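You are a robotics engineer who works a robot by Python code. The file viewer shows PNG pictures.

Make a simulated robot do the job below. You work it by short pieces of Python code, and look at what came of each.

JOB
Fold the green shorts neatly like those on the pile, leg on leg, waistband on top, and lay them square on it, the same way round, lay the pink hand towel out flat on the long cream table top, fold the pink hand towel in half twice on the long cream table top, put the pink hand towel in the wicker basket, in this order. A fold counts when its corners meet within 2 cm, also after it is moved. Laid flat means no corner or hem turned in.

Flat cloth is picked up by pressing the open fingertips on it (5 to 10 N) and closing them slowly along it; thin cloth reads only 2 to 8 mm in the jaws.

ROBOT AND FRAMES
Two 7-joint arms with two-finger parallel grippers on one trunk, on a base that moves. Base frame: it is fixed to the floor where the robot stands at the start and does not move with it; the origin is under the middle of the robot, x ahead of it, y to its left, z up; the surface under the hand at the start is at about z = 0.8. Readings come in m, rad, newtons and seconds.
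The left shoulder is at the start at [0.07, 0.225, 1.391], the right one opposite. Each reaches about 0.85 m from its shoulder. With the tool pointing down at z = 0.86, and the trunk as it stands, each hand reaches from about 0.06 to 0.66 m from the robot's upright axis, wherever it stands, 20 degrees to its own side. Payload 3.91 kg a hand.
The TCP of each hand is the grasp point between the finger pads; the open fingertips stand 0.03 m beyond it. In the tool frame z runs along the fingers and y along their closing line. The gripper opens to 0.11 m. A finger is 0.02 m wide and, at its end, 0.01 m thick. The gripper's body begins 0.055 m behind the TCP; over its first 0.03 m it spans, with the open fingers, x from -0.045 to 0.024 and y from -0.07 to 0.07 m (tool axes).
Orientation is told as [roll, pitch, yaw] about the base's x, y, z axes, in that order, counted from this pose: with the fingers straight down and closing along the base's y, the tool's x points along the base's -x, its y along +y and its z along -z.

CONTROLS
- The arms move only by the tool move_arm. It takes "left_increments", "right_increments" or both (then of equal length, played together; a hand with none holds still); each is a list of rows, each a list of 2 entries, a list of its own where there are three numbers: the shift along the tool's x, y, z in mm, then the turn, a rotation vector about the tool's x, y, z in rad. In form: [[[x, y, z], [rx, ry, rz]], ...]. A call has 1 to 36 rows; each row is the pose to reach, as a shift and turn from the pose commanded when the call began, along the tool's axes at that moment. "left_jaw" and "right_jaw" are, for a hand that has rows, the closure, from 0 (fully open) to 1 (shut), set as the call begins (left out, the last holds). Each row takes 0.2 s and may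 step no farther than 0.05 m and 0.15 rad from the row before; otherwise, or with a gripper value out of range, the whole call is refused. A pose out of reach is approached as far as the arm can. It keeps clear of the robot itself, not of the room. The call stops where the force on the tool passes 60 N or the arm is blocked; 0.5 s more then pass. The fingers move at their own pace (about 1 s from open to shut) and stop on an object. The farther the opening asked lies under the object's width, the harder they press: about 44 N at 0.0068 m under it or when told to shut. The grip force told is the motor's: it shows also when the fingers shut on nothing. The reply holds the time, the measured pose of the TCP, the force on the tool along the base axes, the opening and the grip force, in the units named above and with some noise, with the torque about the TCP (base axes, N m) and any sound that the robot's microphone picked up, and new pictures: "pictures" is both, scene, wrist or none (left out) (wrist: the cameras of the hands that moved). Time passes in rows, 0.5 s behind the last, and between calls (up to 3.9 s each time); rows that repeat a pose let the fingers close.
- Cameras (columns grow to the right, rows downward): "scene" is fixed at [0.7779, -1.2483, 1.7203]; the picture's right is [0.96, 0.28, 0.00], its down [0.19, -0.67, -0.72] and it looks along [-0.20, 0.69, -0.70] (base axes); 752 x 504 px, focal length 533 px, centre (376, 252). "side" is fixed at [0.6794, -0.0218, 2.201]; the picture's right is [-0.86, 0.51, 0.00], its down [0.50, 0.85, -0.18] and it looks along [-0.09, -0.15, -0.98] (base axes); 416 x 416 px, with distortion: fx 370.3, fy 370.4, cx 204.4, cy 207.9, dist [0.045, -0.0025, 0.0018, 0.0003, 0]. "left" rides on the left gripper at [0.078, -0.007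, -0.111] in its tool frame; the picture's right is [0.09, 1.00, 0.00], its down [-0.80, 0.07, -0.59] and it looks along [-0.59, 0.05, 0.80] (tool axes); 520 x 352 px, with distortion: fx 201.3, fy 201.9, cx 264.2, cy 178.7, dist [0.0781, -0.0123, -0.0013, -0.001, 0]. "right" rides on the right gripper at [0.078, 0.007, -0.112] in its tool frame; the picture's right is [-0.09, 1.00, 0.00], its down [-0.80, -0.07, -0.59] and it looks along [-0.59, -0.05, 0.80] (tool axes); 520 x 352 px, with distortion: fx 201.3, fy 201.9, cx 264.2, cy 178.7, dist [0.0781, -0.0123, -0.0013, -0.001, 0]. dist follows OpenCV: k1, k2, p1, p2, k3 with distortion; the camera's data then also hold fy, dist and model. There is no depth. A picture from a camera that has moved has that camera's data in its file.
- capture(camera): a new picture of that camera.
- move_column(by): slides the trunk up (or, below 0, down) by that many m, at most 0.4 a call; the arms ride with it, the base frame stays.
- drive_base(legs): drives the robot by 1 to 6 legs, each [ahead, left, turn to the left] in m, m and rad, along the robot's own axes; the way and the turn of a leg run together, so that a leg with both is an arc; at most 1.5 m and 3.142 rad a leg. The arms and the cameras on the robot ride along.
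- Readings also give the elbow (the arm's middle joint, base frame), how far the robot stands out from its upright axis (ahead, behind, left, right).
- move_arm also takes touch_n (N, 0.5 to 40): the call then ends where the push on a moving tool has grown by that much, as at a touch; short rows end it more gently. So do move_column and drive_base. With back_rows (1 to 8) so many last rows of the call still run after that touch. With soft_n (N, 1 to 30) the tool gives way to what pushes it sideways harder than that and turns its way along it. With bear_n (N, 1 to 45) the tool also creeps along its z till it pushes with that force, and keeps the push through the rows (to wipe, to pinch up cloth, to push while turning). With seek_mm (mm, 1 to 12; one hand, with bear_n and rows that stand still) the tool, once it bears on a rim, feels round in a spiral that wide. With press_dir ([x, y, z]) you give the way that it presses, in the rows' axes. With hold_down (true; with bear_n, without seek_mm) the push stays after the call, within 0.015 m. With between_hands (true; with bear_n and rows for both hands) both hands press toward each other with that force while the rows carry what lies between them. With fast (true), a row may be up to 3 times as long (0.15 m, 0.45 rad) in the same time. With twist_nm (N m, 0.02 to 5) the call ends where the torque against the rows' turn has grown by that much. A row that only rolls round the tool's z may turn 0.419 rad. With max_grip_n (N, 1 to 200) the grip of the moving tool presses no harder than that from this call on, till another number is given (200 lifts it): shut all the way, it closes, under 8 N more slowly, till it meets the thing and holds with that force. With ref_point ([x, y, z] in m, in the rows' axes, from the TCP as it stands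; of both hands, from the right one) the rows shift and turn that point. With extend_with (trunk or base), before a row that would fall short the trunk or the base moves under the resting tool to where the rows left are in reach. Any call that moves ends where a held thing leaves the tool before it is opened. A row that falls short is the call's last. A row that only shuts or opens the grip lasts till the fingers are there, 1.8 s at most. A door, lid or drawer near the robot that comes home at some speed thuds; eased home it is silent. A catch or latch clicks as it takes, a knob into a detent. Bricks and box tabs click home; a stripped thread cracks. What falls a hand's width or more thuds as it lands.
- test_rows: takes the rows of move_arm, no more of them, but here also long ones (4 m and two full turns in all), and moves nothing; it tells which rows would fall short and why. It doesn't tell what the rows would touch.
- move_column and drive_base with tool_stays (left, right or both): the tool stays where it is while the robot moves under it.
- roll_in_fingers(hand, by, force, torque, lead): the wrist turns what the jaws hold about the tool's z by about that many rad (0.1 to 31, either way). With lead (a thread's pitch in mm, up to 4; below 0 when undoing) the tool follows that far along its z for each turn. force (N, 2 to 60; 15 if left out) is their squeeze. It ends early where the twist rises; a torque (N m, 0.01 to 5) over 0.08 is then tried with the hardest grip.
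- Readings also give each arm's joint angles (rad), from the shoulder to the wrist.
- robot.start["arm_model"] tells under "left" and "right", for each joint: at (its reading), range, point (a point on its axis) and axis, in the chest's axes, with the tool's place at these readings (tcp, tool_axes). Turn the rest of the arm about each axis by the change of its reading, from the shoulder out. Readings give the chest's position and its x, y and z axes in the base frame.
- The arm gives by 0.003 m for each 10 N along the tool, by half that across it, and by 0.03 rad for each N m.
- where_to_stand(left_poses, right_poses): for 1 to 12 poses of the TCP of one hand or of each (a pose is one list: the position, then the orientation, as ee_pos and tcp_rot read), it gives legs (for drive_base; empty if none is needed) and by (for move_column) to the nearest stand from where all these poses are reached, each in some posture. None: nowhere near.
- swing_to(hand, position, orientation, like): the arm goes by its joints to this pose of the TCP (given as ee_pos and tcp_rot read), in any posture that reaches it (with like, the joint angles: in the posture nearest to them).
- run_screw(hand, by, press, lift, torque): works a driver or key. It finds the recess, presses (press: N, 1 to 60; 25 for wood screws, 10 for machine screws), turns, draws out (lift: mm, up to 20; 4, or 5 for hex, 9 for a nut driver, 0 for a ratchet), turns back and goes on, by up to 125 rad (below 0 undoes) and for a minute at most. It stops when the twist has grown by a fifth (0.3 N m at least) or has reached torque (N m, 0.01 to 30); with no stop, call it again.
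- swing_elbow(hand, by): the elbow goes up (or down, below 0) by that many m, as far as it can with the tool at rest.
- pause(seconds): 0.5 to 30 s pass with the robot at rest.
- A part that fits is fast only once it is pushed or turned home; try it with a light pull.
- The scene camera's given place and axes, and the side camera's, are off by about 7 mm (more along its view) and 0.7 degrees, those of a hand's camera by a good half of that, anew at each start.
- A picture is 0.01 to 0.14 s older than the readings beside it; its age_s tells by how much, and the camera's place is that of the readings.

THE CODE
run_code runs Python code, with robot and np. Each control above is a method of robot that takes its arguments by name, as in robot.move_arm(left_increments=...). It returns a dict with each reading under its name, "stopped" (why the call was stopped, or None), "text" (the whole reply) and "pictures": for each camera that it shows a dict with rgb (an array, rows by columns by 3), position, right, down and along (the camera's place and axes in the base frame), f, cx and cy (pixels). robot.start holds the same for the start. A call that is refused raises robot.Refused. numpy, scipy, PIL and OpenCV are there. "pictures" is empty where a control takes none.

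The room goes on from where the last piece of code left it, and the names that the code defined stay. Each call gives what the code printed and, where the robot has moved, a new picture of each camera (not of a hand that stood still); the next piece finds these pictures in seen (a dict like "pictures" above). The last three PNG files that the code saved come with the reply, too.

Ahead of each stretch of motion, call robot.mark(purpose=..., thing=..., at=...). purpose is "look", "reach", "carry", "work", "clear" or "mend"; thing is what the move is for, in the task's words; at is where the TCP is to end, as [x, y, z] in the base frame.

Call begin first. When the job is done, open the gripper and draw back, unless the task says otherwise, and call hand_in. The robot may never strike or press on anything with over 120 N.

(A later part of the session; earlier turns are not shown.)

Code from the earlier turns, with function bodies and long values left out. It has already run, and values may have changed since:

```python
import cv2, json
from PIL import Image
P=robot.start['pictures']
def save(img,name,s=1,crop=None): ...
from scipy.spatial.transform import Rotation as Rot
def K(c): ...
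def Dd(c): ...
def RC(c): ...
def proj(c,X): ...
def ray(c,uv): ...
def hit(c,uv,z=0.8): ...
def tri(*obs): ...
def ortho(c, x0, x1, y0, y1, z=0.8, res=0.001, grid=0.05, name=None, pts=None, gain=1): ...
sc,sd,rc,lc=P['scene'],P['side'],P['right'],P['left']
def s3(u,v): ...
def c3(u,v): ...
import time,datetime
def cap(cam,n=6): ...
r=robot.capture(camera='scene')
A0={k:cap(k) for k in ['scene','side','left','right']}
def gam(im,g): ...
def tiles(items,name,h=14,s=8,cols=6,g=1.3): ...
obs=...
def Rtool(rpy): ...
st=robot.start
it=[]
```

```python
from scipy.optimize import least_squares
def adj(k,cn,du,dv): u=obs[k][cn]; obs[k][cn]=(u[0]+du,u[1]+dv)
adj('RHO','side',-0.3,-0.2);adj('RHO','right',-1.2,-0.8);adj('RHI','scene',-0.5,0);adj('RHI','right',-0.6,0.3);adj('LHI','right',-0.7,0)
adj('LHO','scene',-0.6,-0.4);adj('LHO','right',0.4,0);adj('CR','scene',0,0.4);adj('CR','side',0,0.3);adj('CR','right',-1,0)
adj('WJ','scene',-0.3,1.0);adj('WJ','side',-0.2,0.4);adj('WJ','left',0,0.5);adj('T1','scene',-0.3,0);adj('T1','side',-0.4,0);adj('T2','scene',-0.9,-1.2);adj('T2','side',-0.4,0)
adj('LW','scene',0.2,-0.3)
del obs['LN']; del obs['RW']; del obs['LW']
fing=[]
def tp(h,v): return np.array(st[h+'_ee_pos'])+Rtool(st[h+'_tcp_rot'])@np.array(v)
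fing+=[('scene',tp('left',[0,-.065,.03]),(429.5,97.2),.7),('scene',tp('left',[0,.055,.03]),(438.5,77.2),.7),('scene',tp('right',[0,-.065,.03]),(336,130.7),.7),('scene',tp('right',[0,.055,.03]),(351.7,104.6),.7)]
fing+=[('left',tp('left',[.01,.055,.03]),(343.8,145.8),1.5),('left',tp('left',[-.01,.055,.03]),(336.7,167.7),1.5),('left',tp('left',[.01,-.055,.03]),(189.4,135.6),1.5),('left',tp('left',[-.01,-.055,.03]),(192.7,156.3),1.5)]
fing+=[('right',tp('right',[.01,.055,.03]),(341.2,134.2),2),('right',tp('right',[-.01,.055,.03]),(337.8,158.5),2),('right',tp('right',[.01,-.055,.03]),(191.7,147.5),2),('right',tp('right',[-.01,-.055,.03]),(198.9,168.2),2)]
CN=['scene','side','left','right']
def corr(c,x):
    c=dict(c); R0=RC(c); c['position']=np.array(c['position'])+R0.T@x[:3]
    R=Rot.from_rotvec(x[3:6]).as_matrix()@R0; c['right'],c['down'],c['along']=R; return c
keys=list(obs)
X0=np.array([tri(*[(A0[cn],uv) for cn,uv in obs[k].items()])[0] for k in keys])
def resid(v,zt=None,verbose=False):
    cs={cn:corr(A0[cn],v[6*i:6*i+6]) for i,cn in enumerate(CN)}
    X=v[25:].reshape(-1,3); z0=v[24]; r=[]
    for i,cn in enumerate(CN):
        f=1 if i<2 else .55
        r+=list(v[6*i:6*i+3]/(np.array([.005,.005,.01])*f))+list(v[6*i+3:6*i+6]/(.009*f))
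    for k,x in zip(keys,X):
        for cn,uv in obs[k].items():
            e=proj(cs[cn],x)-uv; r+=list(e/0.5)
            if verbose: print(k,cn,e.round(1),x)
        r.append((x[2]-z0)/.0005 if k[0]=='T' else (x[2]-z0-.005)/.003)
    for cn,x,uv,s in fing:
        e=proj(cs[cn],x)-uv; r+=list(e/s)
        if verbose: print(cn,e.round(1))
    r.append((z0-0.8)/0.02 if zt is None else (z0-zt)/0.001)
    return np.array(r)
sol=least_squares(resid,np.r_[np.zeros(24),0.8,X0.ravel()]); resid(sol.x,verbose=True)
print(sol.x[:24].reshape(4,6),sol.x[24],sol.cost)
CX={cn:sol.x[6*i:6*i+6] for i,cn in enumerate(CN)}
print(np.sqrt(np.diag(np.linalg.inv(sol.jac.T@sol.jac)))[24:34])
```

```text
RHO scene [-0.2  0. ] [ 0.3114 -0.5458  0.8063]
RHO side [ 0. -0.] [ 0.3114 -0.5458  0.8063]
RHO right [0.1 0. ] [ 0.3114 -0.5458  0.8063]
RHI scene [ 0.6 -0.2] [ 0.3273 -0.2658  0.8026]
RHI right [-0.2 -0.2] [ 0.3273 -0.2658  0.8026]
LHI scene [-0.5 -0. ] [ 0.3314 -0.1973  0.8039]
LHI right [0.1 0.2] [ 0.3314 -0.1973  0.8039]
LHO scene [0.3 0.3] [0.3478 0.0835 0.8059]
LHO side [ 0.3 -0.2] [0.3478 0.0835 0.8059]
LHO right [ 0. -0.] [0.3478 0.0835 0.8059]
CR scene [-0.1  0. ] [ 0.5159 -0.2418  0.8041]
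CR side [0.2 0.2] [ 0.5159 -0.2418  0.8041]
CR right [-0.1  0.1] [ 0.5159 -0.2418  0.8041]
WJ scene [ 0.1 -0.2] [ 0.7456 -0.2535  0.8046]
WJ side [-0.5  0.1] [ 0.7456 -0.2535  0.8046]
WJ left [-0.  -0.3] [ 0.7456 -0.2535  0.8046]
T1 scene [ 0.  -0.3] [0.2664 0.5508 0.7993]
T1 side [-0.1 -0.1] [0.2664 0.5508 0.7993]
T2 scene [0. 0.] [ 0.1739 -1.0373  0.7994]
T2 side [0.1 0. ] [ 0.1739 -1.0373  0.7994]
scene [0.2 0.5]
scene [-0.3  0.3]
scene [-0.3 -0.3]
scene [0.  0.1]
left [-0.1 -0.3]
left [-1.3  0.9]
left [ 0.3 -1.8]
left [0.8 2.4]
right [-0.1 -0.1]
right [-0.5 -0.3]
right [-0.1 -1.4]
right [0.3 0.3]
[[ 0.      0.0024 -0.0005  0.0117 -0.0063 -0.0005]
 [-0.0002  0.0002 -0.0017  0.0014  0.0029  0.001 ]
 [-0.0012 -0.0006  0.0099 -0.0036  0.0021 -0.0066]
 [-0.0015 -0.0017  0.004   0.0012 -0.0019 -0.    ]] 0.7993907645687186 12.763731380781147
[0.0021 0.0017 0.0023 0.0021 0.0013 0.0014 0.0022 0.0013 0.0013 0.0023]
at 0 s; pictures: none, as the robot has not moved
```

```python
def fix(c,cn): return corr(c,CX[cn])
def look(cn,n=4): return fix(cap(cn,n),cn)
B0={cn:fix(A0[cn],cn) for cn in CN}
sc,sd=B0['scene'],B0['side']
def a6(u,v): return (135+(u+.5)/6-.5,285+(v+.5)/6-.5)
def b10(u,v): return (120+(u+.5)/10-.5,20+(v+.5)/10-.5)
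for n,a,b in [('crease L',(585,88),(962,715)),('crease R',(82,718),(697,142)),('waist L',(1248,315),(355,985)),('waist R',(978,797),(180,572)),('hem up',(610,1003),(243,305)),('hem low',(537,1047),(252,265)),('lower waist L',(1276,350),(335,1010))]:
    print(n,tri((sc,a6(*a)),(sd,b10(*b))))
print('LW',tri((sc,c3(803,399)),(sd,s3(502,850))),'RW',tri((sc,c3(718,718)),(sd,s3(369,576))))
print('basket',tri((sc,(370,314)),(sd,s3(432,372))),tri((sc,(531,357)),(sd,s3(205,478))))
ortho(sd,0.2,0.9,-0.65,0.2,z=0.805,res=0.0007,name='a.png',gain=1.4)
ortho(sc,0.2,0.9,-0.65,0.2,z=0.805,res=0.0007,name='b.png',gain=1.2)
save(gam(A0['scene']['rgb'],1.6),'c.png',8,(420,170,530,315))
```

```text
crease L (array([ 0.2784, -0.6178,  0.8281]), [array([-0.1, -0. ]), array([-0.,  0.])])
crease R (array([ 0.2436, -0.8875,  0.8271]), [array([-0.5, -0.1]), array([-0.1,  0.2])])
waist L (array([ 0.5404, -0.6442,  0.8243]), [array([0.5, 0.1]), array([ 0.2, -0.2])])
waist R (array([ 0.5158, -0.8338,  0.8214]), [array([-0.2, -0. ]), array([-0.1,  0. ])])
hem up (array([ 0.4372, -0.9228,  0.8211]), [array([-0.4, -0.1]), array([-0.1,  0.1])])
hem low (array([ 0.4233, -0.939 ,  0.8179]), [array([0.4, 0.1]), array([ 0.1, -0.2])])
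lower waist L (array([ 0.5507, -0.6456,  0.8098]), [array([0.7, 0.1]), array([ 0.3, -0.2])])
LW (array([ 0.8157, -0.066 ,  0.8174]), [array([0.5, 0. ]), array([ 0.3, -0.2])]) RW (array([ 0.7941, -0.4524,  0.8091]), [array([ 0.2, -0. ]), array([ 0.1, -0.1])])
basket (array([ 0.593 , -0.6185,  0.8866]), [array([1.3, 0.2]), array([ 0.5, -0.4])]) (array([ 0.9023, -0.6367,  0.8912]), [array([-0.9, -0.1]), array([-0.4,  0.2])])
at 0 s; pictures: a.png, b.png, c.png
```

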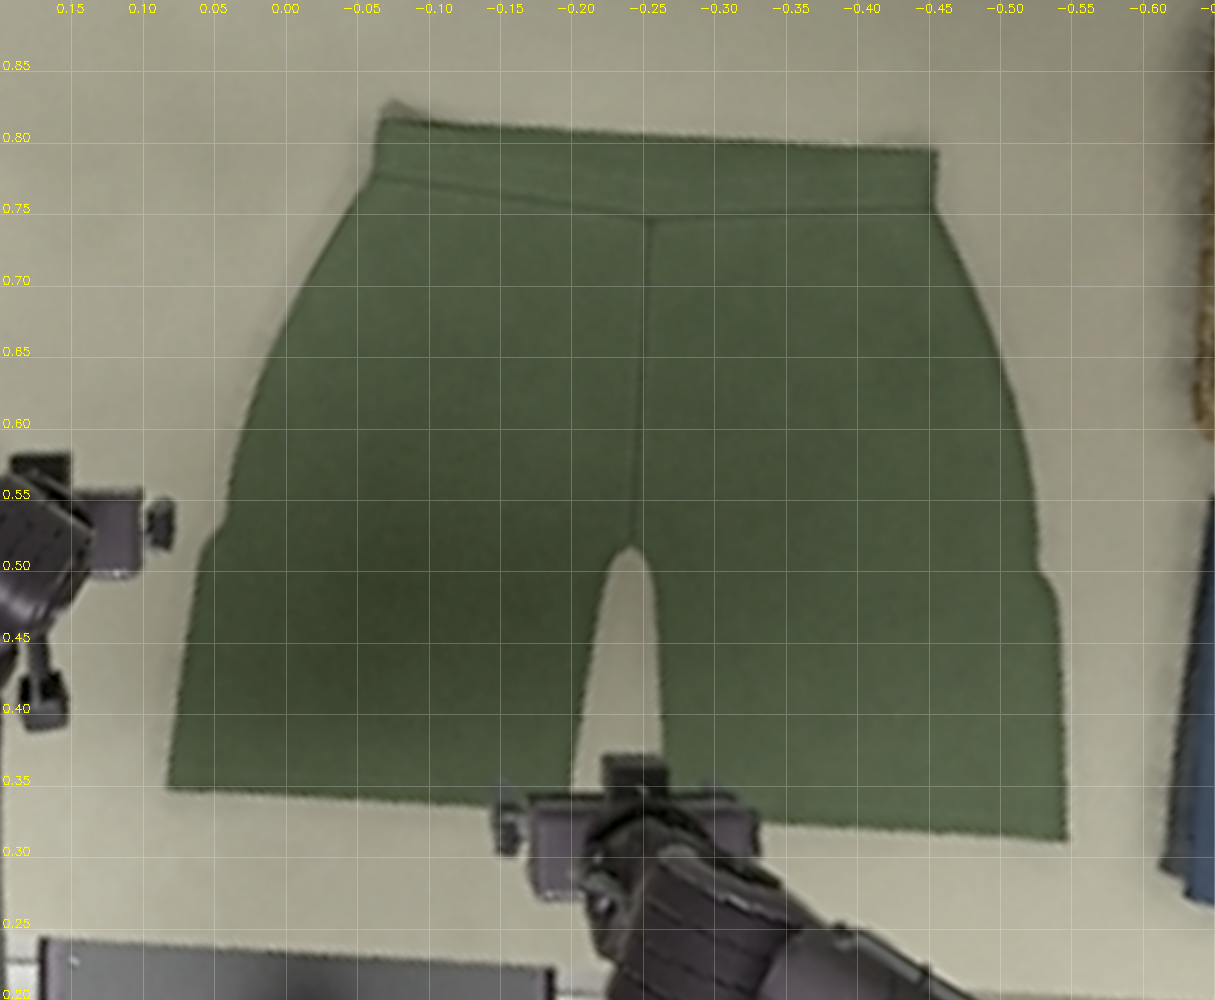

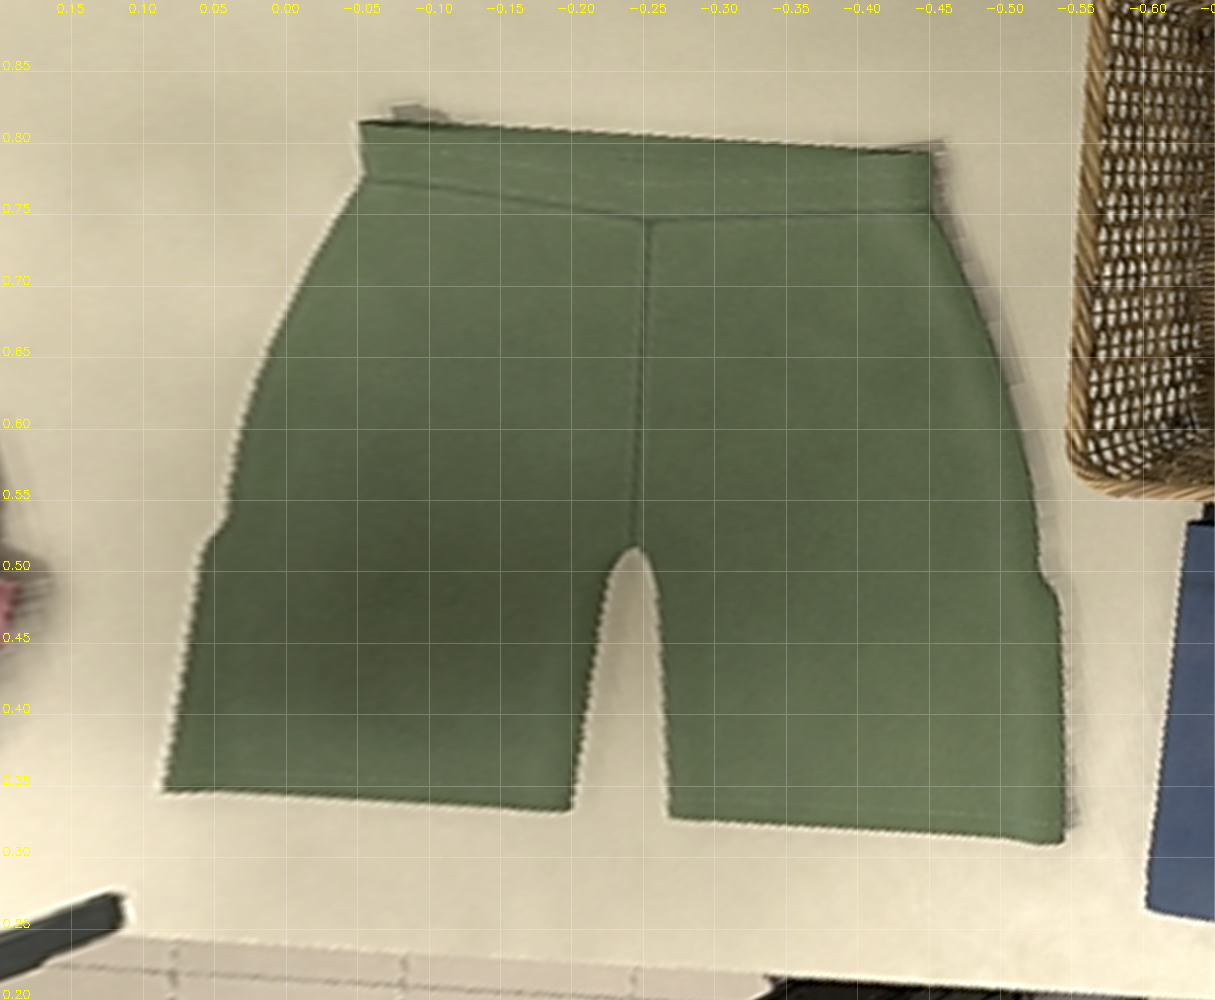

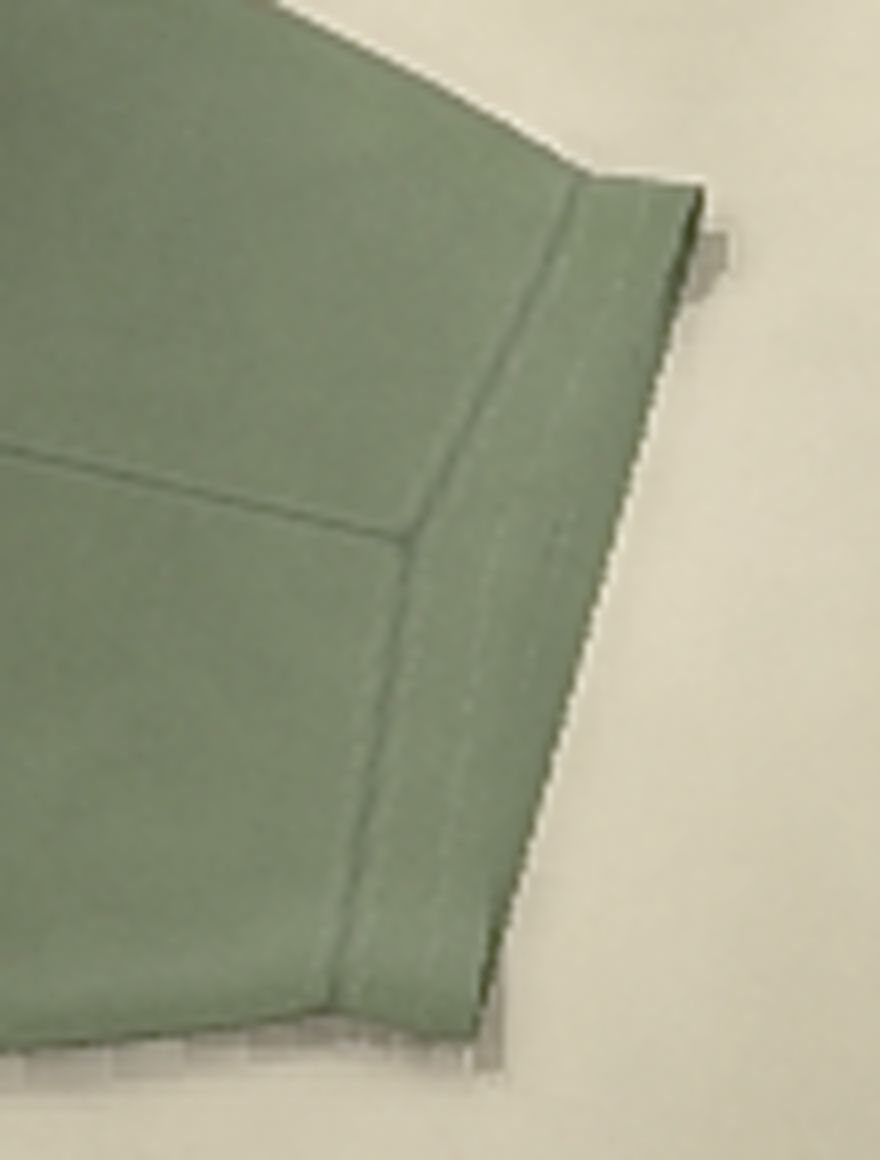

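```python
AM=robot.start['arm_model']
def rod(a,t):
    a=np.asarray(a);Kx=np.array([[0,-a[2],a[1]],[a[2],0,-a[0]],[-a[1],a[0],0]]);return np.eye(3)+np.sin(t)*Kx+(1-np.cos(t))*Kx@Kx
MD={}
for h in AM:
    m=AM[h];ax=np.array(m['axis']);ax/=np.linalg.norm(ax,axis=1)[:,None]
    U,_,Vt=np.linalg.svd(np.array(m['tool_axes']).T)
    MD[h]=dict(at=np.array(m['at']),rng=np.array(m['range']),pt=np.array(m['point']),ax=ax,tcp=np.array(m['tcp']),R=U@Vt)
def fk(h,q):
    m=MD[h];R=np.eye(3);t=np.zeros(3);pts=[];axs=[]
    for i in range(7):
        p=R@m['pt'][i]+t;a=R@m['ax'][i];pts.append(p);axs.append(a)
        Q=rod(a,q[i]-m['at'][i]);R=Q@R;t=Q@(t-p)+p
    return R@m['tcp']+t,R@m['R'],np.array(pts),np.array(axs)
def logR(R):
    v=np.array([R[2,1]-R[1,2],R[0,2]-R[2,0],R[1,0]-R[0,1]])/2;s=np.linalg.norm(v);c=(np.trace(R)-1)/2
    return v*np.arctan2(s,c)/s if s>1e-6 else (v if c>0 else Rot.from_matrix(R).as_rotvec())
def ik(h,p,R,q0,n=60,cen=0.05):
    m=MD[h];q=np.array(q0,float);lo,hi=m['rng'][:,0]+.04,m['rng'][:,1]-.04;mid=(lo+hi)/2;half=(hi-lo)/2
    for it in range(n):
        x,Rx,pts,axs=fk(h,q);e=np.r_[p-x,.25*logR(R@Rx.T)]
        if np.linalg.norm(e)<3e-4 and it>3: break
        J=np.vstack([np.cross(axs,x-pts).T,.25*axs.T]);free=np.ones(7)
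        for _ in range(2):
            Jf=J*free;Ji=Jf.T@np.linalg.inv(Jf@Jf.T+2e-4*np.eye(6));dq=Ji@e
            if it<n-15: dq+=free*((np.eye(7)-Ji@Jf)@(-cen*((q-mid)/half)**5))
            b=((q<=lo)&(dq<0))|((q>=hi)&(dq>0))
            if not b.any():break
            free[b]=0
        dq*=min(1,.3/max(1e-9,np.abs(dq).max()));q=np.clip(q+dq,lo,hi)
    x,Rx,pts,axs=fk(h,q);return q,np.linalg.norm(np.r_[p-x,.25*logR(R@Rx.T)]),pts
def Rz(a): return rod([0,0,1.],a)
def Rx_(a): return rod([1.,0,0],a)
def Ry_(a): return rod([0,1.,0],a)
R0=np.diag([-1.,1,-1])
def tochest(stand,p,R):
    x,y,hd,z=stand;Q=Rz(hd).T;return Q@(np.array(p)-[x,y,z]),Q@R
def segd(a,b,c,d):
    t=np.linspace(0,1,9)[:,None];A=a+(b-a)*t;B=c+(d-c)*t
    return np.linalg.norm(A[:,None]-B[None],axis=2).min()
def caps(h,q):
    x,R,pts,_=fk(h,q)
    return [(pts[1],pts[3],.06),(pts[3],pts[4],.045),(pts[4],pts[5],.045),(pts[5],x-R[:,2]*.07,.055),(x-R[:,2]*.07,x+R[:,2]*.03,.02),(x+R@[.078,0,-.111],x+R@[.05,0,-.13],.025)]
def clear(ql,qr):
    L=caps('left',ql);Rr=caps('right',qr)
    d=min(segd(a[0],a[1],b[0],b[1])-a[2]-b[2] for a in L for b in Rr)
    t=min(segd(a[0],a[1],np.array([0,0,.0]),np.array([0,0,-.2]))-a[2]-.15 for a in L[1:]+Rr[1:])
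    return d,t
for h in MD:
    print(np.linalg.norm(np.diff(np.vstack([MD[h]['pt'],MD[h]['tcp']]),axis=0),axis=1))
    print(fk(h,np.zeros(7))[2])
# shorts frame
ag=np.radians(-3.25);Og=np.array([.3296,-.2312,0]);RG=Rz(ag)
def G(u,v,z): return Og+RG@np.array([u,v,0])+[0,0,z]
def tcp_of(tip,R): return np.array(tip)-R[:,2]*.03
def foldpath(u,v,n=7,tilt=np.radians(42),flip=0,hs=.75):
    out=[]
    for s in np.linspace(0,1,n):
        a=np.pi*s;R=RG@Rx_(tilt*s)@Rz(np.pi*flip)@R0
        out.append((tcp_of(G(u,v*np.cos(a),.803+.012*s+hs*v*np.sin(a)),R),R))
    return out
QS={h:np.array(robot.start[h+'_joint angles']) for h in MD}
def track(h,stand,path,q):
    Q=[];E=[]
    for p,R in path:
        q,e,pts=ik(h,*tochest(stand,p,R),q,n=40);Q.append(q);E.append(e)
    return np.array(Q),max(E)
import itertools
t0=time.time();res=[]
for far,hds in [('right',[0,.3,.6]),('left',[0,-.3,-.6])]:
    near='left' if far=='right' else 'right'
    for hd,x,y,z in itertools.product(hds,[0.0,.05,.1],[-.5,-.4,-.3,-.2,-.1],[1.15,1.27]):
        S=(x,y,hd,z);Qf,ef=track(far,S,foldpath(.455,.15),QS[far])
        if ef>.003: continue
        Qn,en=track(near,S,foldpath(.025,.27),QS[near])
        c=np.min([clear(*( (a,b) if far=='left' else (b,a))) for a,b in zip(Qf,Qn)],0)
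        res.append((far,S,round(en,3),c.round(3)))
for r in res: print(r)
print(time.time()-t0)
```

```text
[0.07   0.0901 0.211  0.2857 0.075  0.055  0.135 ]
[[ 0.0642  0.1562  0.0003]
 [ 0.0642  0.2262  0.0003]
 [ 0.0646  0.2261 -0.0898]
 [ 0.0855  0.2259 -0.2997]
 [ 0.0667  0.2256 -0.5848]
 [ 0.067   0.2256 -0.6598]
 [ 0.0671  0.2255 -0.7148]]
[0.07   0.09   0.211  0.2857 0.075  0.055  0.135 ]
[[ 0.0642 -0.1538  0.0006]
 [ 0.0642 -0.2238  0.0007]
 [ 0.0646 -0.2238 -0.0893]
 [ 0.0854 -0.2239 -0.2993]
 [ 0.0667 -0.2241 -0.5843]
 [ 0.067  -0.2242 -0.6594]
 [ 0.0672 -0.2242 -0.7144]]
('right', (0.1, -0.1, 0.3, 1.15), np.float64(0.292), array([-0.012, -0.079]))
('right', (0.05, -0.1, 0.6, 1.15), np.float64(0.325), array([-0.029, -0.129]))
('right', (0.1, -0.2, 0.6, 1.15), np.float64(0.234), array([-0.03 , -0.119]))
('right', (0.1, -0.2, 0.6, 1.27), np.float64(0.222), array([ 0.031, -0.114]))
('right', (0.1, -0.1, 0.6, 1.15), np.float64(0.306), array([-0.039, -0.147]))
('right', (0.1, -0.1, 0.6, 1.27), np.float64(0.292), array([ 0.01 , -0.138]))
('left', (0.1, -0.5, -0.3, 1.27), np.float64(0.278), array([-0.052, -0.109]))
('left', (0.05, -0.5, -0.6, 1.27), np.float64(0.317), array([-0.038, -0.137]))
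('left', (0.1, -0.5, -0.6, 1.27), np.float64(0.293), array([-0.054, -0.16 ]))
7.368626594543457
at 0 s; pictures: none, as the robot has not moved
```

```python
def Rh(roll=0,pitch=0,yaw=0,base=None):
    # pitch>0: fingers lean forward (+x); roll>0: body leans to -y
    return (RG if base is None else base)@Rx_(roll)@Ry_(-pitch)@Rz(yaw)@R0
print(Rh(.5,0)[:,2],Rh(0,.5)[:,2])
def seg(u,v0,z0,v1,z1,r0,r1,pitch,yaw,n=3):
    out=[]
    for s in np.linspace(0,1,n):
        R=Rh(r0+(r1-r0)*s,pitch,yaw);out.append((tcp_of(G(u,v0+(v1-v0)*s,z0+(z1-z0)*s),R),R))
    return out
def margin(h,Q):
    r=MD[h]['rng'];m=np.minimum(Q-r[:,0],r[:,1]-Q);return m.min()
SEED={'left':QS['left'],'right':np.array([0.6,0.5,-0.5,1.5,0.3,1.2,0.])}
for h in MD:
    q,e,_=ik(h,np.array([.45,.2 if h=='left' else -.2,-.4]),R0,QS[h],n=200,cen=.3);print(h,q,e)
def search(far,fp,npth,hds,xs,ys,zs):
    near='left' if far=='right' else 'right';res=[]
    for hd,x,y,z in itertools.product(hds,xs,ys,zs):
        S=(x,y,hd,z);Qf,ef=track(far,S,fp,QS[far])
        if ef>.002: continue
        Qn,en=track(near,S,npth,QS[near])
        if en>.002: continue
        c=np.min([clear(*( (a,b) if far=='left' else (b,a))) for a,b in zip(Qf,Qn)],0)
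        res.append((round(min(c),3),S,c.round(3),round(margin(far,Qf),2),round(margin(near,Qn),2)))
    return sorted(res,key=lambda r:-r[0])
t0=time.time()
for far,hds in [('right',[0,.25,.5,.75]),('left',[0,-.25,-.5,-.75])]:
    print(far,'pick')
    for r in search(far,seg(.455,.17,.803,.07,.91,0,.2,.5,0),seg(.025,.29,.803,.13,.98,0,.2,0,0),hds,[-.03,.03],[-.2,-.1,0,.1,.2],[1.17,1.25])[:7]:print(r)
    print(far,'place')
    for r in search(far,seg(.455,-.07,.91,-.15,.815,.4,.7,.5,0),seg(.025,-.13,.98,-.27,.815,.4,.7,0,0),hds,[-.05,.01],[-.8,-.7,-.6,-.5,-.4,-.3],[1.17,1.25])[:7]:print(r)
print(time.time()-t0)
```

```text
[ 0.0272  0.4787 -0.8776] [ 0.4787 -0.0272 -0.8776]
left [ 0.0651 -0.117   0.0854  1.803  -0.4087 -1.886   0.3129] 0.00029786018110414405
right [ 1.4779  0.7485 -1.9075  1.7009 -1.1835 -0.114   2.5115] 0.00023495111536915364
right pick
right place
left pick
left place
(np.float64(0.105), (0.01, -0.3, -0.5, 1.17), array([0.134, 0.105]), np.float64(0.21), np.float64(0.1))
(np.float64(0.105), (-0.05, -0.3, -0.75, 1.17), array([0.105, 0.161]), np.float64(0.37), np.float64(0.23))
(np.float64(0.105), (0.01, -0.3, -0.75, 1.17), array([0.11 , 0.105]), np.float64(0.21), np.float64(0.27))
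(np.float64(0.105), (0.01, -0.3, -0.75, 1.25), array([0.128, 0.105]), np.float64(0.39), np.float64(0.33))
(np.float64(0.082), (0.01, -0.4, -0.5, 1.25), array([0.091, 0.082]), np.float64(0.5), np.float64(0.13))
(np.float64(0.073), (0.01, -0.4, -0.5, 1.17), array([0.073, 0.082]), np.float64(0.31), np.float64(0.04))
(np.float64(0.069), (-0.05, -0.4, -0.5, 1.17), array([0.069, 0.142]), np.float64(0.32), np.float64(0.15))
7.748783826828003
at 0 s; pictures: none, as the robot has not moved
```

```python
def brod(a,t):
    N=len(t);Kx=np.zeros((N,3,3));Kx[:,0,1]=-a[:,2];Kx[:,0,2]=a[:,1];Kx[:,1,0]=a[:,2];Kx[:,1,2]=-a[:,0];Kx[:,2,0]=-a[:,1];Kx[:,2,1]=a[:,0]
    return np.eye(3)+np.sin(t)[:,None,None]*Kx+(1-np.cos(t))[:,None,None]*(Kx@Kx)
def bfk(h,q):
    m=MD[h];N=len(q);R=np.tile(np.eye(3),(N,1,1));t=np.zeros((N,3));pts=np.zeros((N,7,3));axs=np.zeros((N,7,3))
    for i in range(7):
        p=R@m['pt'][i]+t;a=R@m['ax'][i];pts[:,i]=p;axs[:,i]=a
        Q=brod(a,q[:,i]-m['at'][i]);R=Q@R;t=(Q@(t-p)[...,None])[...,0]+p
    return R@m['tcp']+t,R@m['R'],pts,axs
def bik(h,p,R,q,n=60,cen=.1):
    m=MD[h];q=q.copy();lo,hi=m['rng'][:,0]+.04,m['rng'][:,1]-.04;mid=(lo+hi)/2;half=(hi-lo)/2;free=np.ones_like(q)
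    for it in range(n+1):
        x,Rx,pts,axs=bfk(h,q);e=np.hstack([p-x,.25*Rot.from_matrix(R@Rx.transpose(0,2,1)).as_rotvec()])
        if it==n: break
        J=np.concatenate([np.cross(axs,x[:,None]-pts),.25*axs],2).transpose(0,2,1);free[:]=1
        for _ in range(2):
            Jf=J*free[:,None];JT=Jf.transpose(0,2,1);g=free*(-cen*((q-mid)/half)**5)*(it<n-10)
            dq=(JT@np.linalg.solve(Jf@JT+2e-4*np.eye(6),(e[...,None]-Jf@g[...,None])))[...,0]+g
            free[((q<=lo)&(dq<0))|((q>=hi)&(dq>0))]=0
        dq*=np.minimum(1,.35/np.maximum(1e-9,np.abs(dq).max(1)))[:,None];q=np.clip(q+dq,lo,hi)
    return q,np.linalg.norm(e,axis=1)
rg=np.random.default_rng(0)
def sols(h,S,p,R,n=60):
    pc,Rc=tochest(S,p,R);r=MD[h]['rng'];q=rg.uniform(r[:,0],r[:,1],(n,7))
    q,e=bik(h,np.tile(pc,(n,1)),np.tile(Rc,(n,1,1)),q,80);ok=q[e<.001];out=[]
    for a in ok:
        if all(np.abs(a-b).max()>.3 for b in out): out.append(a)
    return out,e.min()
fp=seg(.455,.17,.803,.07,.91,0,.2,.5,0);npth=seg(.025,.29,.803,.13,.98,0,.2,0,0)
for S in [(0,0,0,1.2),(0,0,0,1.3),(0.05,0,0,1.25),(0.03,0,0.3,1.25)]:
    for h,pth in [('right',fp),('left',npth)]:
        o,e=sols(h,S,*pth[0]);print(S,h,round(e,3))
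        for q in o: print('   ',q.round(2),fk(h,q)[2][3].round(2),track(h,S,pth,q)[1].round(3))
```

```text
(0, 0, 0, 1.2) right 0.01
(0, 0, 0, 1.2) left 0.0
    [ 1.45  0.43 -1.79  1.89 -1.35 -0.19  2.96] [ 0.34  0.33 -0.04] 0.09
    [ 2.09  0.   -2.53  1.99 -0.54  0.17 -2.96] [0.33 0.22 0.14] 0.0
(0, 0, 0, 1.3) right 0.045
(0, 0, 0, 1.3) left 0.0
    [ 1.09  0.42 -1.67  1.65 -1.3  -0.46  2.7 ] [ 0.31  0.33 -0.13] 0.04
    [-0.1  -0.03 -0.36  1.77 -0.48 -1.7   0.78] [ 0.05  0.21 -0.3 ] 0.065
    [-0.1   0.03 -0.46  1.79 -0.13 -1.69  0.54] [ 0.05  0.23 -0.3 ] 0.065
    [-0.06  0.08 -0.59  1.78  0.29 -1.69  0.25] [ 0.06  0.24 -0.3 ] 0.065
(0.05, 0, 0, 1.25) right 0.0
    [ 0.84 -0.2  -0.21  0.56  0.23 -0.93  0.13] [ 0.3  -0.16 -0.18] 0.0
    [ 1.06 -0.01 -0.9   0.42 -0.56 -0.74  1.26] [ 0.33 -0.21 -0.14] 0.0
    [ 0.86 -0.08 -0.44  0.58 -0.1  -0.95  0.57] [ 0.3  -0.19 -0.18] 0.0
    [ 1.24 -0.32  1.64  0.2   0.73  0.17 -1.49] [ 0.34 -0.15 -0.1 ] 0.002
    [ 1.22 -0.16 -1.46  0.11 -0.74 -0.3   1.72] [ 0.34 -0.16 -0.1 ] 0.0
    [ 0.95 -0.02 -0.66  0.52 -0.38 -0.88  0.96] [ 0.32 -0.21 -0.16] 0.0
(0.05, 0, 0, 1.25) left 0.0
    [-0.23  0.04 -0.47  2.04 -0.26 -1.83  0.67] [ 0.01  0.23 -0.3 ] 0.103
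    [-0.14  0.18 -0.67  2.04  0.24 -1.83  0.4 ] [ 0.04  0.27 -0.3 ] 0.103
    [ 1.16  0.46 -1.68  1.92 -1.42 -0.44  2.96] [ 0.32  0.34 -0.11] 0.072
    [-0.05  0.26 -0.8   2.02  0.56 -1.85  0.22] [ 0.07  0.29 -0.29] 0.104
    [ 1.87  0.04 -2.47  2.02 -0.65 -0.05 -2.96] [0.36 0.23 0.08] 0.0
(0.03, 0, 0.3, 1.25) right 0.0
    [ 1.34 -0.36  1.88  0.9   0.65 -0.05 -1.81] [ 0.34 -0.14 -0.07] 0.0
    [ 0.84  0.47 -0.74  0.88 -0.72 -0.84  1.49] [ 0.28 -0.35 -0.17] 0.0
    [ 0.6  -0.    0.07  0.97  0.37 -1.06 -0.09] [ 0.25 -0.22 -0.23] 0.0
    [ 1.03  0.53 -1.13  0.85 -0.81 -0.62  1.82] [ 0.3  -0.36 -0.13] 0.0
    [ 1.25  0.52 -1.64  0.85 -0.81 -0.36  2.17] [ 0.32 -0.36 -0.08] 0.0
    [ 0.58  0.14 -0.09  1.    0.03 -1.11  0.36] [ 0.24 -0.27 -0.24] 0.0
    [ 0.72 -0.18  0.39  0.89  0.69 -0.88 -0.61] [ 0.27 -0.18 -0.21] 0.0
    [ 0.64  0.31 -0.31  0.96 -0.39 -1.06  0.91] [ 0.25 -0.31 -0.22] 0.0
(0.03, 0, 0.3, 1.25) left 0.0
    [ 1.32  0.07 -1.83  1.62 -1.31 -0.26  2.76] [ 0.35  0.23 -0.08] 0.059
    [ 0.15  0.03 -0.97  1.75  0.55 -1.85  0.07] [ 0.12  0.22 -0.29] 0.082
    [ 0.   -0.08 -0.7   1.77 -0.22 -1.83  0.56] [ 0.08  0.19 -0.3 ] 0.082
    [ 0.07 -0.   -0.85  1.77  0.22 -1.83  0.28] [ 0.1   0.21 -0.3 ] 0.083
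at 0 s; pictures: none, as the robot has not moved
```

```python
def btrack(h,stands,path,ns=6):
    # returns for each stand list of feasible joint paths
    N=len(stands);r=MD[h]['rng']
    base=np.array([[.3,.2,-.3,1.5,0,-1.5,.3],[.8,.5,-.8,1.,-.6,-.8,1.4],[1.4,.7,-1.8,1.7,-1.2,-.2,2.6],[.5,0,.3,1.2,.5,-1.2,-.5],[.5,.6,.3,1.3,.5,-1.2,-.8],[.3,.5,-.8,1.7,.3,-1.6,.3]])
    if h=='left': base=base.copy()
    q=np.tile(base[:ns],(N,1));Q=[];E=np.zeros(N*ns)
    for k,(p,R) in enumerate(path):
        pr=[tochest(S,p,R) for S in stands];pc=np.repeat([a for a,b in pr],ns,0);Rc=np.repeat([b for a,b in pr],ns,0)
        q2,e=bik(h,pc,Rc,q,60 if k==0 else 25)
        if k: e=e+(np.abs(q2-q).max(1)>1.0)
        q=q2;Q.append(q);E=np.maximum(E,e)
    return np.array(Q).transpose(1,0,2).reshape(N,ns,len(path),7),E.reshape(N,ns)
def search2(far,fp,npth,stands):
    near='left' if far=='right' else 'right'
    Qf,Ef=btrack(far,stands,fp);idx=np.where(Ef.min(1)<.002)[0]
    if not len(idx): return []
    st2=[stands[i] for i in idx];Qn,En=btrack(near,st2,npth);res=[]
    for j,i in enumerate(idx):
        if En[j].min()>.002: continue
        a=max([Qf[i,k] for k in range(6) if Ef[i,k]<.002],key=lambda Q:margin(far,Q))
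        b=max([Qn[j,k] for k in range(6) if En[j,k]<.002],key=lambda Q:margin(near,Q))
        c=np.min([clear(*((u,v) if far=='left' else (v,u))) for u,v in zip(a,b)],0)
        res.append((round(min(c.min(),margin(far,a)/3,margin(near,b)/3),3),stands[i],c.round(3),round(margin(far,a),2),round(margin(near,b),2),int((Ef[i]<.002).sum()),int((En[j]<.002).sum())))
    return sorted(res,key=lambda r:-r[0])
t0=time.time()
for far,hds in [('right',[0,.25,.5,.75]),('left',[0,-.25,-.5,-.75])]:
    print(far,'pick')
    for r in search2(far,seg(.455,.17,.803,.07,.90,0,.2,.6,0),seg(.025,.29,.803,.13,.96,0,.2,.4,0),[(x,y,hd,z) for hd in hds for x in [-.02,.03] for y in [-.2,-.1,0,.1,.2] for z in [1.22,1.3]])[:9]:print(r)
    print(far,'place')
    for r in search2(far,seg(.455,-.07,.90,-.15,.815,.4,.7,.6,0),seg(.025,-.13,.96,-.27,.815,.4,.7,.4,0),[(x,y,hd,z) for hd in hds for x in [-.04,.01] for y in [-.7,-.6,-.5,-.4,-.3,-.2] for z in [1.22,1.3]])[:9]:print(r)
print(time.time()-t0)
```

```text
right pick
(np.float64(0.032), (0.03, -0.2, 0.5, 1.3), array([0.148, 0.032]), np.float64(0.59), np.float64(0.17), 6, 5)
(np.float64(0.026), (-0.02, -0.2, 0.75, 1.3), array([0.067, 0.026]), np.float64(0.69), np.float64(0.28), 6, 6)
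(np.float64(0.025), (-0.02, -0.2, 0.75, 1.22), array([0.064, 0.025]), np.float64(0.65), np.float64(0.08), 6, 6)
(np.float64(0.022), (-0.02, -0.1, 0.5, 1.3), array([0.022, 0.026]), np.float64(0.58), np.float64(0.17), 6, 5)
(np.float64(0.016), (0.03, -0.2, 0.75, 1.22), array([0.063, 0.035]), np.float64(0.57), np.float64(0.05), 6, 2)
(np.float64(0.013), (0.03, -0.1, 0.25, 1.3), array([0.095, 0.024]), np.float64(0.44), np.float64(0.04), 6, 6)
(np.float64(0.013), (-0.02, -0.2, 0.5, 1.22), array([0.108, 0.089]), np.float64(0.51), np.float64(0.04), 6, 2)
(np.float64(0.011), (0.03, -0.2, 0.75, 1.3), array([0.12 , 0.011]), np.float64(0.72), np.float64(0.23), 6, 6)
(np.float64(0.008), (0.03, 0, 0.25, 1.3), array([0.051, 0.008]), np.float64(0.69), np.float64(0.04), 6, 6)
right place
(np.float64(0.065), (0.01, -0.7, 0.75, 1.3), array([0.083, 0.065]), np.float64(0.24), np.float64(0.38), 6, 5)
(np.float64(0.047), (0.01, -0.7, 0.75, 1.22), array([0.105, 0.047]), np.float64(0.61), np.float64(0.19), 6, 5)
(np.float64(0.043), (0.01, -0.6, 0.5, 1.3), array([0.085, 0.043]), np.float64(0.41), np.float64(0.18), 6, 5)
(np.float64(0.035), (-0.04, -0.6, 0.75, 1.3), array([0.071, 0.035]), np.float64(0.59), np.float64(0.13), 6, 5)
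(np.float64(0.034), (-0.04, -0.6, 0.75, 1.22), array([0.038, 0.034]), np.float64(0.81), np.float64(0.13), 6, 5)
(np.float64(0.023), (0.01, -0.6, 0.75, 1.3), array([0.14 , 0.023]), np.float64(0.87), np.float64(0.23), 6, 5)
(np.float64(0.012), (0.01, -0.6, 0.75, 1.22), array([0.06 , 0.012]), np.float64(0.84), np.float64(0.08), 6, 5)
(np.float64(0.007), (0.01, -0.5, 0.5, 1.3), array([0.1  , 0.007]), np.float64(0.86), np.float64(0.09), 6, 5)
left pick
(np.float64(0.003), (0.03, -0.1, -0.25, 1.3), array([0.039, 0.003]), np.float64(0.36), np.float64(0.17), 6, 6)
(np.float64(-0.001), (0.03, -0.1, -0.25, 1.22), array([-0.001,  0.001]), np.float64(0.43), np.float64(0.08), 6, 5)
(np.float64(-0.005), (0.03, 0, -0.5, 1.3), array([ 0.075, -0.005]), np.float64(0.47), np.float64(0.31), 6, 6)
(np.float64(-0.007), (0.03, 0, -0.5, 1.22), array([ 0.044, -0.007]), np.float64(0.54), np.float64(0.11), 6, 5)
(np.float64(-0.008), (-0.02, -0.1, -0.25, 1.22), array([-0.008,  0.016]), np.float64(0.09), np.float64(0.11), 6, 6)
(np.float64(-0.021), (0.03, 0.1, -0.75, 1.22), array([ 0.085, -0.021]), np.float64(0.61), np.float64(0.08), 6, 6)
(np.float64(-0.025), (-0.02, 0, -0.75, 1.22), array([ 0.028, -0.025]), np.float64(0.71), np.float64(0.05), 6, 6)
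(np.float64(-0.025), (-0.02, 0, -0.75, 1.3), array([-0.022, -0.025]), np.float64(0.66), np.float64(0.06), 6, 6)
(np.float64(-0.029), (0.03, 0, -0.75, 1.3), array([ 0.093, -0.029]), np.float64(0.72), np.float64(0.19), 6, 6)
left place
(np.float64(0.1), (-0.04, -0.3, -0.75, 1.22), array([0.121, 0.1  ]), np.float64(0.48), np.float64(0.32), 6, 2)
(np.float64(0.062), (-0.04, -0.4, -0.75, 1.3), array([0.071, 0.088]), np.float64(0.55), np.float64(0.19), 6, 6)
(np.float64(0.059), (0.01, -0.3, -0.75, 1.3), array([0.15 , 0.059]), np.float64(0.43), np.float64(0.35), 6, 2)
(np.float64(0.054), (0.01, -0.3, -0.75, 1.22), array([0.134, 0.054]), np.float64(0.43), np.float64(0.26), 6, 2)
(np.float64(0.039), (0.01, -0.4, -0.5, 1.3), array([0.108, 0.039]), np.float64(0.44), np.float64(0.18), 6, 4)
(np.float64(0.039), (0.01, -0.4, -0.75, 1.3), array([0.078, 0.039]), np.float64(0.68), np.float64(0.24), 6, 6)
(np.float64(0.031), (0.01, -0.4, -0.75, 1.22), array([0.05 , 0.034]), np.float64(0.5), np.float64(0.09), 6, 2)
(np.float64(0.023), (0.01, -0.3, -0.5, 1.22), array([0.16 , 0.054]), np.float64(0.09), np.float64(0.07), 5, 2)
(np.float64(0.022), (-0.04, -0.4, -0.75, 1.22), array([0.022, 0.084]), np.float64(0.6), np.float64(0.14), 6, 2)
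2.299497365951538
at 0 s; pictures: none, as the robot has not moved
```

```python
save(gam(A0['scene']['rgb'],1.5),'a.png',4,(100,0,400,330))
save(gam(A0['scene']['rgb'],1.0),'b.png',5,(0,380,220,504))
save(gam(A0['side']['rgb'],1.8),'c.png',6,(260,70,416,290))
for uv in [(862,526),(1002,775),(915,499),(980,499),(1098,670),(1070,735)]:
    print([hit(sd,s3(*uv),z).round(3) for z in (0.1,.2,.3)])
print([hit(sd,s3(1090,420),z).round(3) for z in (1.2,1.3,1.4)])
print(robot.where_to_stand(left_poses=[[0.37,0.045,0.83,0,-.4,0]],right_poses=[[0.78,-0.09,0.83,0,-.6,0]]))
```

```text
[array([-0.021, -0.269,  0.1  ]), array([ 0.012, -0.257,  0.2  ]), array([ 0.046, -0.245,  0.3  ])]
[array([0.017, 0.266, 0.1  ]), array([0.049, 0.252, 0.2  ]), array([0.08 , 0.239, 0.3  ])]
[array([-0.139, -0.262,  0.1  ]), array([-0.1  , -0.251,  0.2  ]), array([-0.061, -0.239,  0.3  ])]
[array([-0.247, -0.198,  0.1  ]), array([-0.203, -0.189,  0.2  ]), array([-0.159, -0.181,  0.3  ])]
[array([-0.249,  0.194,  0.1  ]), array([-0.205,  0.184,  0.2  ]), array([-0.16 ,  0.173,  0.3  ])]
[array([-0.133,  0.268,  0.1  ]), array([-0.095,  0.254,  0.2  ]), array([-0.056,  0.241,  0.3  ])]
[array([ 0.108, -0.117,  1.2  ]), array([ 0.165, -0.108,  1.3  ]), array([ 0.222, -0.098,  1.4  ])]
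{'stopped': None, 'text': 'legs: [[0.225, 0.0, 0.0]]\nby: -0.1', 'legs': [[0.225, 0.0, 0.0]], 'by': -0.1, 'pictures': {}}
at 0 s; pictures: scene, side, a.png, b.png, c.png
```

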